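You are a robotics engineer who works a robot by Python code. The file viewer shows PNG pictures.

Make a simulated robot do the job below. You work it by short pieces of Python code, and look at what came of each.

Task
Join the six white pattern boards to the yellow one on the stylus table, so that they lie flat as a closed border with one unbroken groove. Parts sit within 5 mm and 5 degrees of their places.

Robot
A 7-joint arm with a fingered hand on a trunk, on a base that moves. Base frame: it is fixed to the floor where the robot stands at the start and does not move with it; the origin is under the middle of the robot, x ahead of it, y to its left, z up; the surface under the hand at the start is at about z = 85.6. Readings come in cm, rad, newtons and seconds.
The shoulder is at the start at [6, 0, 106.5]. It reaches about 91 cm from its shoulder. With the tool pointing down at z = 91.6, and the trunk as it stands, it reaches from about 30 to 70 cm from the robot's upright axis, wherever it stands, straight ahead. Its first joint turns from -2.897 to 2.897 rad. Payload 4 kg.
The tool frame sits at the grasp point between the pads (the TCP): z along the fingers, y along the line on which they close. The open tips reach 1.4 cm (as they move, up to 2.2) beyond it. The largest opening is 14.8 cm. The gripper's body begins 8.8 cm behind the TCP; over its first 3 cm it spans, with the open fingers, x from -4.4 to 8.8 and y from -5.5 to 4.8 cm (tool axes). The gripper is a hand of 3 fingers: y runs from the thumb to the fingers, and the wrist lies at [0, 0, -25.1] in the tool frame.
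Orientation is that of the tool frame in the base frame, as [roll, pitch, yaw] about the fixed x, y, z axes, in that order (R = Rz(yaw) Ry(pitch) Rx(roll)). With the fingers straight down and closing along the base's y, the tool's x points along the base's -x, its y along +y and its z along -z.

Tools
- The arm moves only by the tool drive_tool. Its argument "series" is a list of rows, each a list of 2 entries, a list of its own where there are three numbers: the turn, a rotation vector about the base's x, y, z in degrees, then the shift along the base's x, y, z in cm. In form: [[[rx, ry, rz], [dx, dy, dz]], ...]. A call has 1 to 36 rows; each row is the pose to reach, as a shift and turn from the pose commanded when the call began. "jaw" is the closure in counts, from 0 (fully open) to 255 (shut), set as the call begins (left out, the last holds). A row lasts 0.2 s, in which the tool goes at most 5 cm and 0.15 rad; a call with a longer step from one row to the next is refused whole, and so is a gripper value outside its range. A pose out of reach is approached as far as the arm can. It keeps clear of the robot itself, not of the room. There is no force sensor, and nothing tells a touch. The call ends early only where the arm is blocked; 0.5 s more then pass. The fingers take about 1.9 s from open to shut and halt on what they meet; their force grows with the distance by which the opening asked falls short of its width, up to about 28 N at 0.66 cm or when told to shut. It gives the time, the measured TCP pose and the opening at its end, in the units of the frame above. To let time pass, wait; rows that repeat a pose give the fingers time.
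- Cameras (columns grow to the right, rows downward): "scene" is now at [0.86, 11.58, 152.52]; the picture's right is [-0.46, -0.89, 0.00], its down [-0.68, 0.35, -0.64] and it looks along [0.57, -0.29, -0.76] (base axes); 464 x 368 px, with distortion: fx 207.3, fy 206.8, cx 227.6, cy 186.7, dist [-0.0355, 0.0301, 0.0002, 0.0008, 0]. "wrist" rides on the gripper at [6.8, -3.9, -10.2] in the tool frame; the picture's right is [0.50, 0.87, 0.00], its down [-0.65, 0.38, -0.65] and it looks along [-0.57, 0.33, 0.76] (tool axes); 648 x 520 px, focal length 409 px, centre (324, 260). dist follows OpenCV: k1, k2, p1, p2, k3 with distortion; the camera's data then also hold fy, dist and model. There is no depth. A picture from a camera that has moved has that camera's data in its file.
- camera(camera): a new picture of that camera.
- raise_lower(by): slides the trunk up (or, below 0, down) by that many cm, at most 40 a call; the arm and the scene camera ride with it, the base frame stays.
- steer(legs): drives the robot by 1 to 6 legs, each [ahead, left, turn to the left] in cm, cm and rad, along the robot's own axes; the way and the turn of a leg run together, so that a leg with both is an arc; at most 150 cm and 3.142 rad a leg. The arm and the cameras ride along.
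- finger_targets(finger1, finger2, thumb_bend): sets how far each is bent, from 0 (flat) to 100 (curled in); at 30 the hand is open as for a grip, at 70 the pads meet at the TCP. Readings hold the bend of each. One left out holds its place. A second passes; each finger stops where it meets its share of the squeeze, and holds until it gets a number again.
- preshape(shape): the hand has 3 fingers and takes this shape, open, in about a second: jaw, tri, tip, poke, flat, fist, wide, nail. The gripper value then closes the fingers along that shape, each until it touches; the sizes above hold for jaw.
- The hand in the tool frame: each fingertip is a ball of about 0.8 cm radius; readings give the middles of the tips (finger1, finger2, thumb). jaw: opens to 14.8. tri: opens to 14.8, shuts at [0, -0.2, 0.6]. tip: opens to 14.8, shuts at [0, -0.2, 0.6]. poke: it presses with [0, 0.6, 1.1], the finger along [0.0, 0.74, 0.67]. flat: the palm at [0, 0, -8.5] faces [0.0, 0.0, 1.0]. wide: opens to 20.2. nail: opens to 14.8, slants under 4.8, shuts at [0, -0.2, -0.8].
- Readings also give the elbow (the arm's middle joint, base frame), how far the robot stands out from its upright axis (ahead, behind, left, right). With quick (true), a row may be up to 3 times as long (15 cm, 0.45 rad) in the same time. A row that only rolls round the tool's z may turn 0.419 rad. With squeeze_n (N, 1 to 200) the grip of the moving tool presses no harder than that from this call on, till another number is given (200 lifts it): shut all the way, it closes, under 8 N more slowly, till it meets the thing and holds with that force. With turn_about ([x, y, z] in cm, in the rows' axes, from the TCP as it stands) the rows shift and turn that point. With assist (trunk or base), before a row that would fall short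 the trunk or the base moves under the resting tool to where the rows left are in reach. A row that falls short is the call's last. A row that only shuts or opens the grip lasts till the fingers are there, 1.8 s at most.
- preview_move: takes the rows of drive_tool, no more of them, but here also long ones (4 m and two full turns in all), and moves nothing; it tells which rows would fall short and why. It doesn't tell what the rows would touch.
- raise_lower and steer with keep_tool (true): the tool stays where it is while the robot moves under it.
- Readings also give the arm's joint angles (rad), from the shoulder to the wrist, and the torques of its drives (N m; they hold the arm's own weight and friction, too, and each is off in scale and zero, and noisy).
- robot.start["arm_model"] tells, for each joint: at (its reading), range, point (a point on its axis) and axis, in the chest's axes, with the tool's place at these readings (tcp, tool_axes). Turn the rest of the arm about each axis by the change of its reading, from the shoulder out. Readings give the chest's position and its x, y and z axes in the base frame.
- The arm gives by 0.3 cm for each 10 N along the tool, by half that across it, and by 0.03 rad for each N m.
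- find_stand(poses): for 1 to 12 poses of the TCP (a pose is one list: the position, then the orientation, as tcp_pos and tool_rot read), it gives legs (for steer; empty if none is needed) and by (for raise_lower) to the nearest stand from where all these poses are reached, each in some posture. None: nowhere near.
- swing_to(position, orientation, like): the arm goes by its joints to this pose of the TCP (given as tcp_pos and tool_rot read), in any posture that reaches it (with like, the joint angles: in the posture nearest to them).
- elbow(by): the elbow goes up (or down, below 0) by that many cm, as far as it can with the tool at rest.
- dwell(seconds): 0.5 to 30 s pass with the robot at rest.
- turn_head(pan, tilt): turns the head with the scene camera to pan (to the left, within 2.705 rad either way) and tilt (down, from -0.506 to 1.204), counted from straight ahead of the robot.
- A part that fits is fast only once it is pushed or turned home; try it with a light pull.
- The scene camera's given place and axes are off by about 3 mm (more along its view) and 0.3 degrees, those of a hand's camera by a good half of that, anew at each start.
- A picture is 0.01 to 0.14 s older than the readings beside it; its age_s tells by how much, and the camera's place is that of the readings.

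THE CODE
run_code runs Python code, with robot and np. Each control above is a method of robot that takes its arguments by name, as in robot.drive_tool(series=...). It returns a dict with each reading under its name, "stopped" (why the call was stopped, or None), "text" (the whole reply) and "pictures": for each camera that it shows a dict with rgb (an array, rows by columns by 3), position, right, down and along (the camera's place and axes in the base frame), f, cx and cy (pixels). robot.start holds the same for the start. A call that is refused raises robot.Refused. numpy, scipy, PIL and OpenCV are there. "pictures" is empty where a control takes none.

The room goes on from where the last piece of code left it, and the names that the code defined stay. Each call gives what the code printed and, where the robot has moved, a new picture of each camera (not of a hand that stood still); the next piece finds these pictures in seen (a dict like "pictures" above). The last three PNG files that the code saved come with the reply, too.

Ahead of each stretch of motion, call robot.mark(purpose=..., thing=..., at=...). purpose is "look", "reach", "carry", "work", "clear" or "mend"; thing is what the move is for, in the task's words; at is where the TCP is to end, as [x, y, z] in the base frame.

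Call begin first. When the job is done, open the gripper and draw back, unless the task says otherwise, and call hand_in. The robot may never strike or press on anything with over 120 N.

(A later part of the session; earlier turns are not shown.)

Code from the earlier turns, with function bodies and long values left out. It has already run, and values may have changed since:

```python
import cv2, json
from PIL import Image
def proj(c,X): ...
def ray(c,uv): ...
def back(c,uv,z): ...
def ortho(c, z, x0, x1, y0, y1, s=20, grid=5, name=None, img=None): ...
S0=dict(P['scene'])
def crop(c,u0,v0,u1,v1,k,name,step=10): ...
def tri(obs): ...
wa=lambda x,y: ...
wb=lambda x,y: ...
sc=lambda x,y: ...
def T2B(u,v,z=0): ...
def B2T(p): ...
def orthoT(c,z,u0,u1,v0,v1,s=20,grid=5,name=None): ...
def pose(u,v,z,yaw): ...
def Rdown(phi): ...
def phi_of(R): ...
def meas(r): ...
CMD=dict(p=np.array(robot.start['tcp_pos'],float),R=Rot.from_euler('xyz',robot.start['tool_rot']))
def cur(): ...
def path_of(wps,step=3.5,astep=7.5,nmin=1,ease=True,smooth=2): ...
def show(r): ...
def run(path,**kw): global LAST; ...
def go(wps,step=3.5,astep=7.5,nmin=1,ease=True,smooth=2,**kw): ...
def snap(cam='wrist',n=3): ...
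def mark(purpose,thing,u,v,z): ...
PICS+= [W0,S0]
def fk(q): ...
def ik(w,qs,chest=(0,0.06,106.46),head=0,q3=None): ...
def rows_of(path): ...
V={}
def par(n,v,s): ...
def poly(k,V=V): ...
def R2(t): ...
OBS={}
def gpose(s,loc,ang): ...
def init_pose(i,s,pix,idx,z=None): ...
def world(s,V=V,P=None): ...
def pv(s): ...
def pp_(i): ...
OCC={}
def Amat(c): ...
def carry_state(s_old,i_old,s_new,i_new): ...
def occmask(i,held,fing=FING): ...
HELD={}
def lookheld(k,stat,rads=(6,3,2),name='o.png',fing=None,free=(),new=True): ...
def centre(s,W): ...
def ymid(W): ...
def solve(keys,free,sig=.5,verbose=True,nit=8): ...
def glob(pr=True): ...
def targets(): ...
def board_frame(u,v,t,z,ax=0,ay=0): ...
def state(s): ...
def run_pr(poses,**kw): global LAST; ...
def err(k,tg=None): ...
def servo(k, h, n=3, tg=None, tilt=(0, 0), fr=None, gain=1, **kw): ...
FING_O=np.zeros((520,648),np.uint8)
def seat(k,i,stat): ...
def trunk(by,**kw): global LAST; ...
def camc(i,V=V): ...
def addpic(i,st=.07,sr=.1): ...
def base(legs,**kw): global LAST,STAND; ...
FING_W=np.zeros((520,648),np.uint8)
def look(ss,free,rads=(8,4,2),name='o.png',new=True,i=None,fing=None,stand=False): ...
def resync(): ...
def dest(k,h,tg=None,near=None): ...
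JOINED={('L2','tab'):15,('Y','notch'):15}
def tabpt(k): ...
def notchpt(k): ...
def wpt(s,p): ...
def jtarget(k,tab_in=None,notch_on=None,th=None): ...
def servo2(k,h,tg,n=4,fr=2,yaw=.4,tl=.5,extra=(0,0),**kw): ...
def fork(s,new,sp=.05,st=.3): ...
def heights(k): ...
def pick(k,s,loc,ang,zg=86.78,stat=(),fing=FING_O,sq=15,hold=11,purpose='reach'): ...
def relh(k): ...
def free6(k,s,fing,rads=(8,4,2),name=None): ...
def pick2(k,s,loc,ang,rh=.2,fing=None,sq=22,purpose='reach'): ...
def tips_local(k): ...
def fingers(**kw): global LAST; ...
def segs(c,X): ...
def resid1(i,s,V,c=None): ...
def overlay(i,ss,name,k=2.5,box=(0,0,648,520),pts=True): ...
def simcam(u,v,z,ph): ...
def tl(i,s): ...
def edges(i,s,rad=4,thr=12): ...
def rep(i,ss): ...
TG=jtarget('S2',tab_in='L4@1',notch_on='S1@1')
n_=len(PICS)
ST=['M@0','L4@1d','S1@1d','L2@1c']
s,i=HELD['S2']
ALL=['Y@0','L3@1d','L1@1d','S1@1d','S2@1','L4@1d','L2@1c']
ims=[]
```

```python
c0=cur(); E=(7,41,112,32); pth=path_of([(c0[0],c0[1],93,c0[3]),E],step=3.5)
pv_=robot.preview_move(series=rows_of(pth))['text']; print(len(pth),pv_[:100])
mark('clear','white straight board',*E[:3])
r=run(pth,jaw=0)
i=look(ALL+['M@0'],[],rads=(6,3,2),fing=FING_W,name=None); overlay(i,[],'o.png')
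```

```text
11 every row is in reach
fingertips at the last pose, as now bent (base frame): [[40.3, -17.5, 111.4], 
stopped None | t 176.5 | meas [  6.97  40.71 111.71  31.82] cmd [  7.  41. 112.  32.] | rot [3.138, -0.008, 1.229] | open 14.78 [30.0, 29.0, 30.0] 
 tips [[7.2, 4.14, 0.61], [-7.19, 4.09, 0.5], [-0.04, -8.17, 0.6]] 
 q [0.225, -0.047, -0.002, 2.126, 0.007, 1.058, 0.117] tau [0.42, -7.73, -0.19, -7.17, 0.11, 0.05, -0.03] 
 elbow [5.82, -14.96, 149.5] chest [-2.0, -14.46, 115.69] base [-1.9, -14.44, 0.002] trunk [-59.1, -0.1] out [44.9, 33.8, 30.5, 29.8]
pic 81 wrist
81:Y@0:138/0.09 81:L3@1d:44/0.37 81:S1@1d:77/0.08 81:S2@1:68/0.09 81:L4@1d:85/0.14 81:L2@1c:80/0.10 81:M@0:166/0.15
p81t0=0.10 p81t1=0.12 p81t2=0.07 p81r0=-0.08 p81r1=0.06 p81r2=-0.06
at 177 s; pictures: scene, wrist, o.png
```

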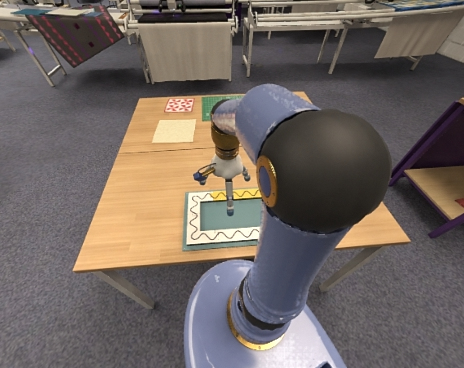

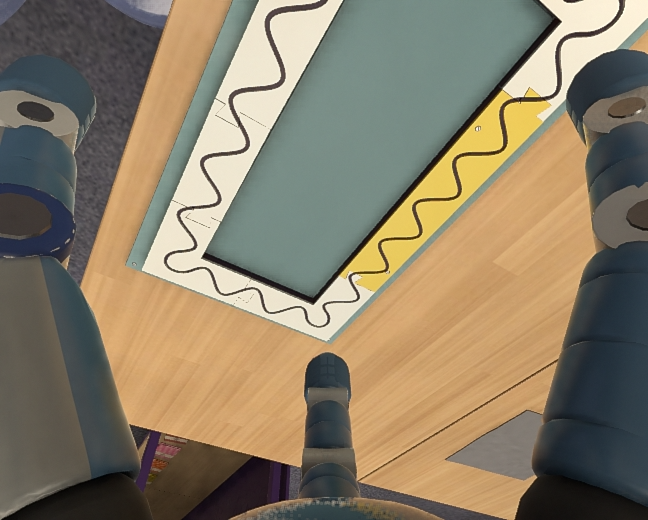

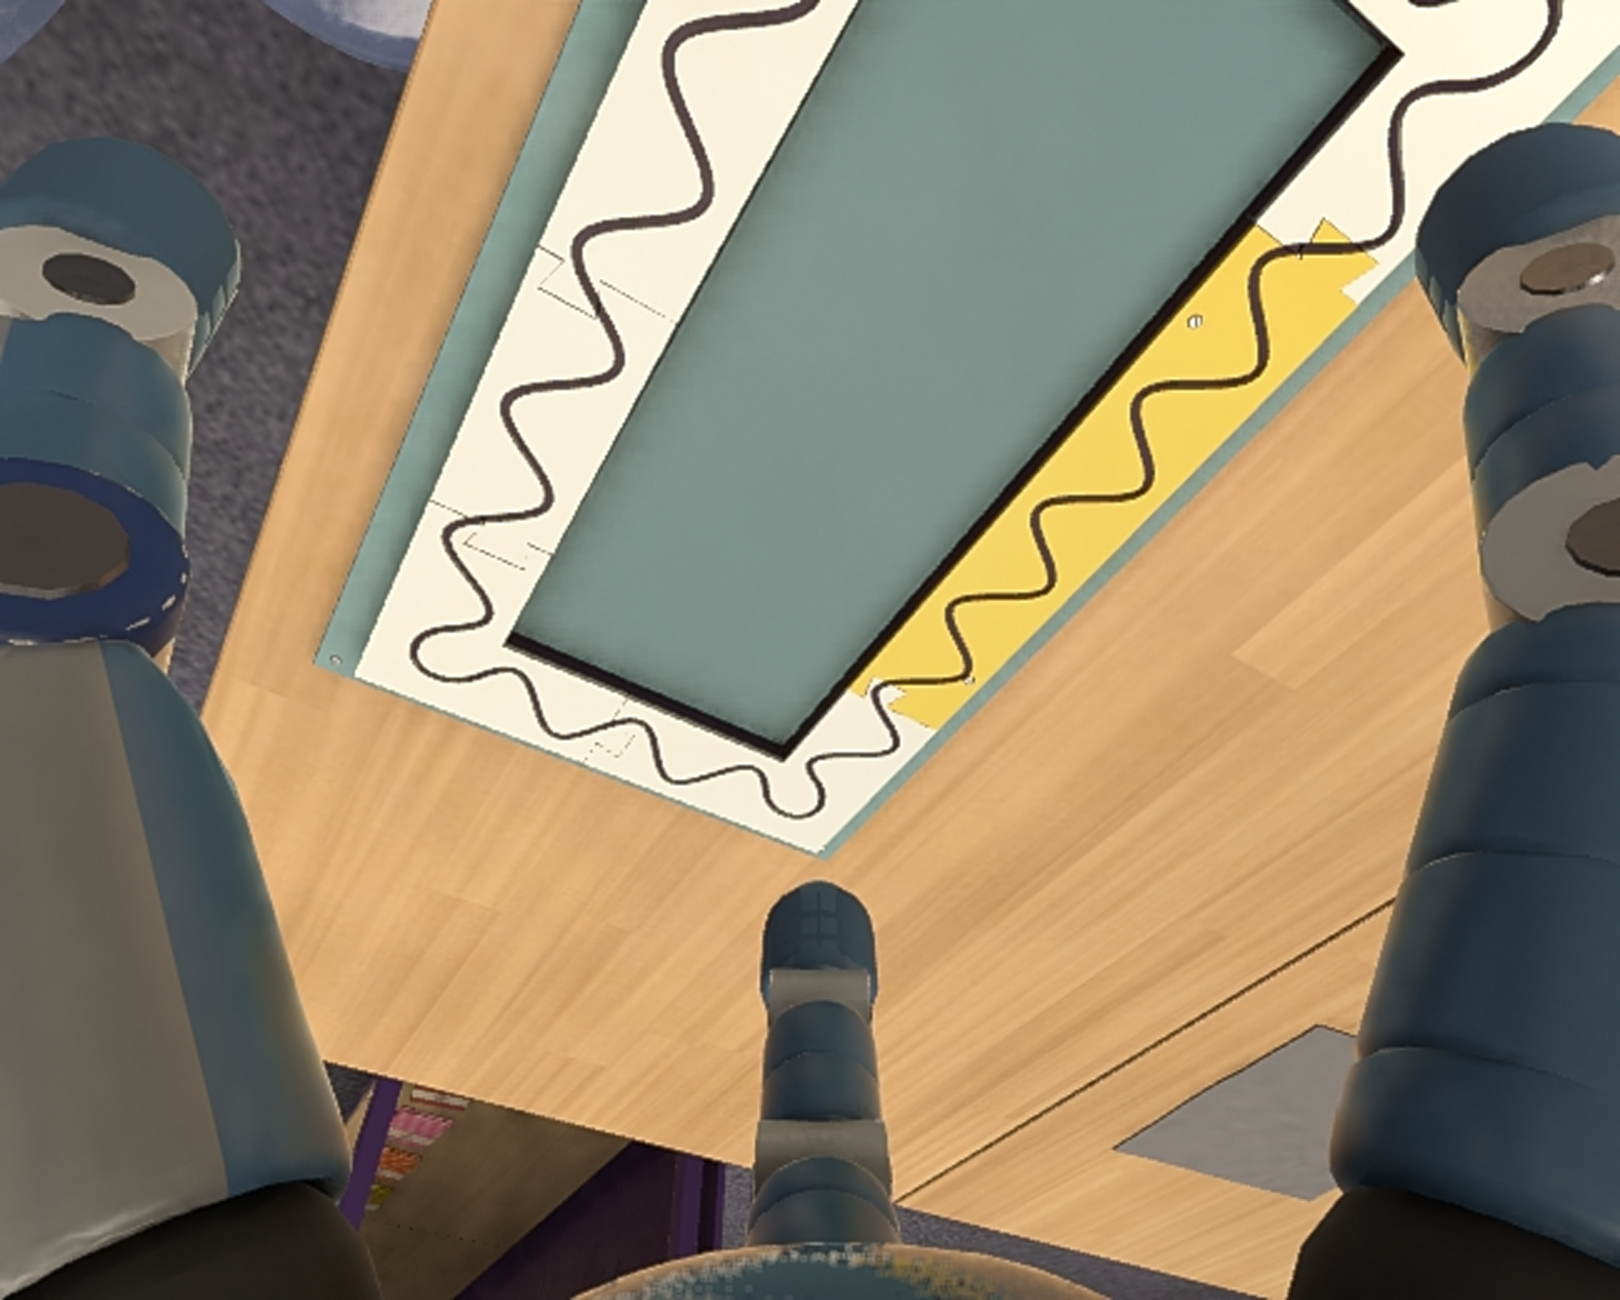

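```python
fork('L3@1d','L3@1e',.1,.3); OBS.pop((81,'L3@1d'),None); OCC[81]['L3@1e']=FING_W; edges(81,'L3@1e',rad=3)
sd=glob(False); T=targets()
for s in ['L2@1c','L4@1d','S2@1','S1@1d','L1@1d','L3@1e']:
    k=s[:2]; P=poly(k); a=P@R2(V[s+'.t']).T+[V[s+'.u'],V[s+'.v']]; b=P@R2(T[k][2]).T+T[k][:2]
    print(s,'largest corner offset mm',round(10*np.linalg.norm(a-b,axis=1).max(),1),'angle',round((V[s+'.t']-T[k][2]+180)%360-180,2))
c=snap('scene',6)
Image.fromarray(cv2.resize(c['rgb'][175:260,170:290],None,fx=10,fy=10,interpolation=cv2.INTER_CUBIC)).save('a.png')
Image.fromarray(np.hstack([S0['rgb'],c['rgb']])).resize((1856,736),Image.BICUBIC).save('b.png')
Image.fromarray(cv2.resize(PICS[51]['rgb'],None,fx=2,fy=2,interpolation=cv2.INTER_CUBIC)).save('c.png')
```

```text
L2@1c largest corner offset mm 0.5 angle 0.13
L4@1d largest corner offset mm 0.7 angle 0.31
S2@1 largest corner offset mm 1.5 angle 0.59
S1@1d largest corner offset mm 1.5 angle -0.1
L1@1d largest corner offset mm 1.6 angle -0.16
L3@1e largest corner offset mm 1.6 angle -0.57
pic 82 scene
at 177 s; pictures: a.png, b.png, c.png
```

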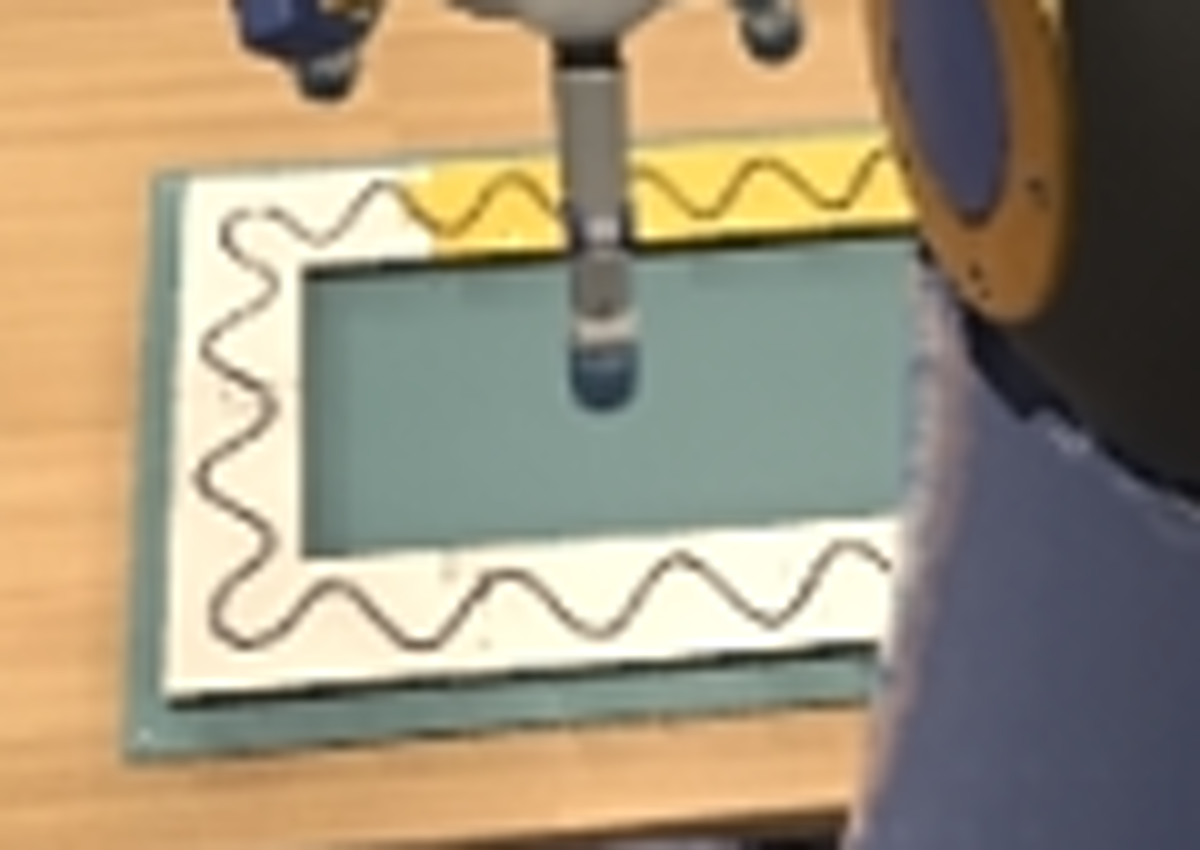

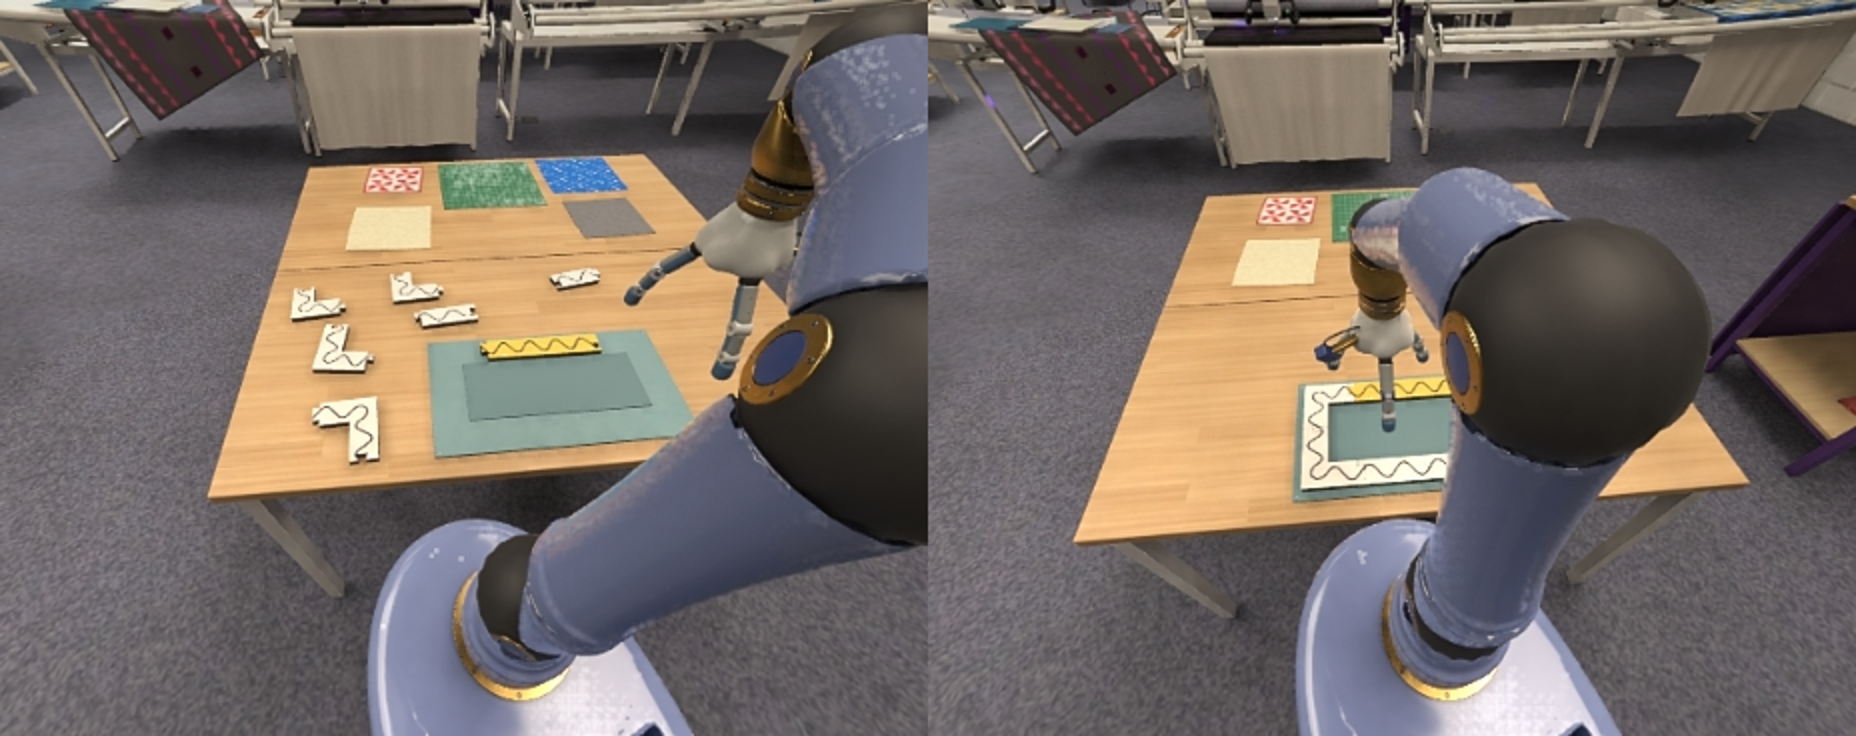

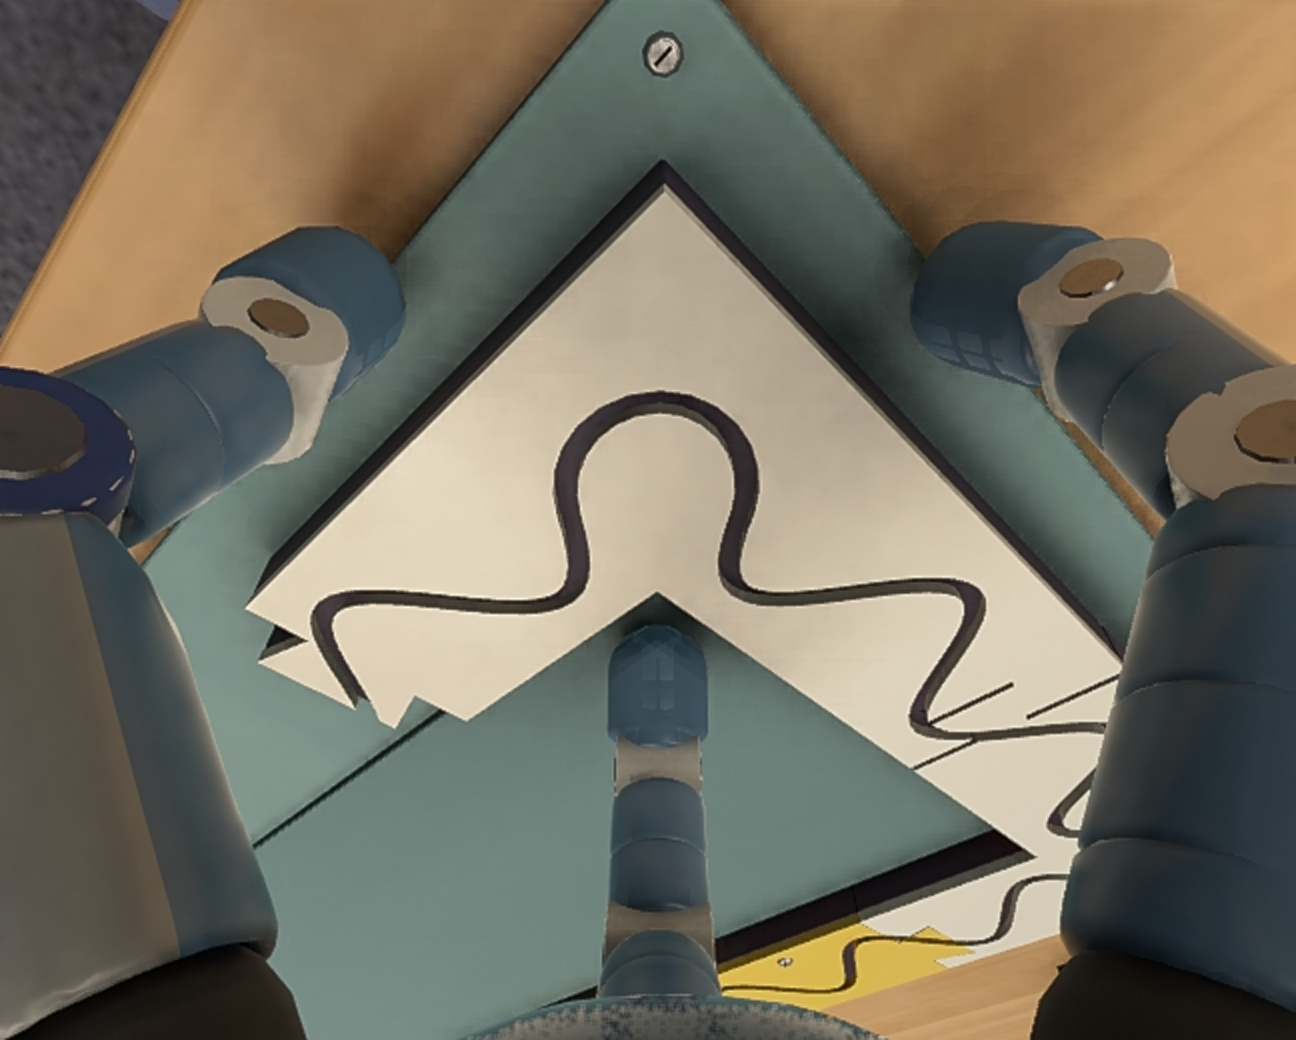

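Request:
hand_in()

```text
Handed in.
```

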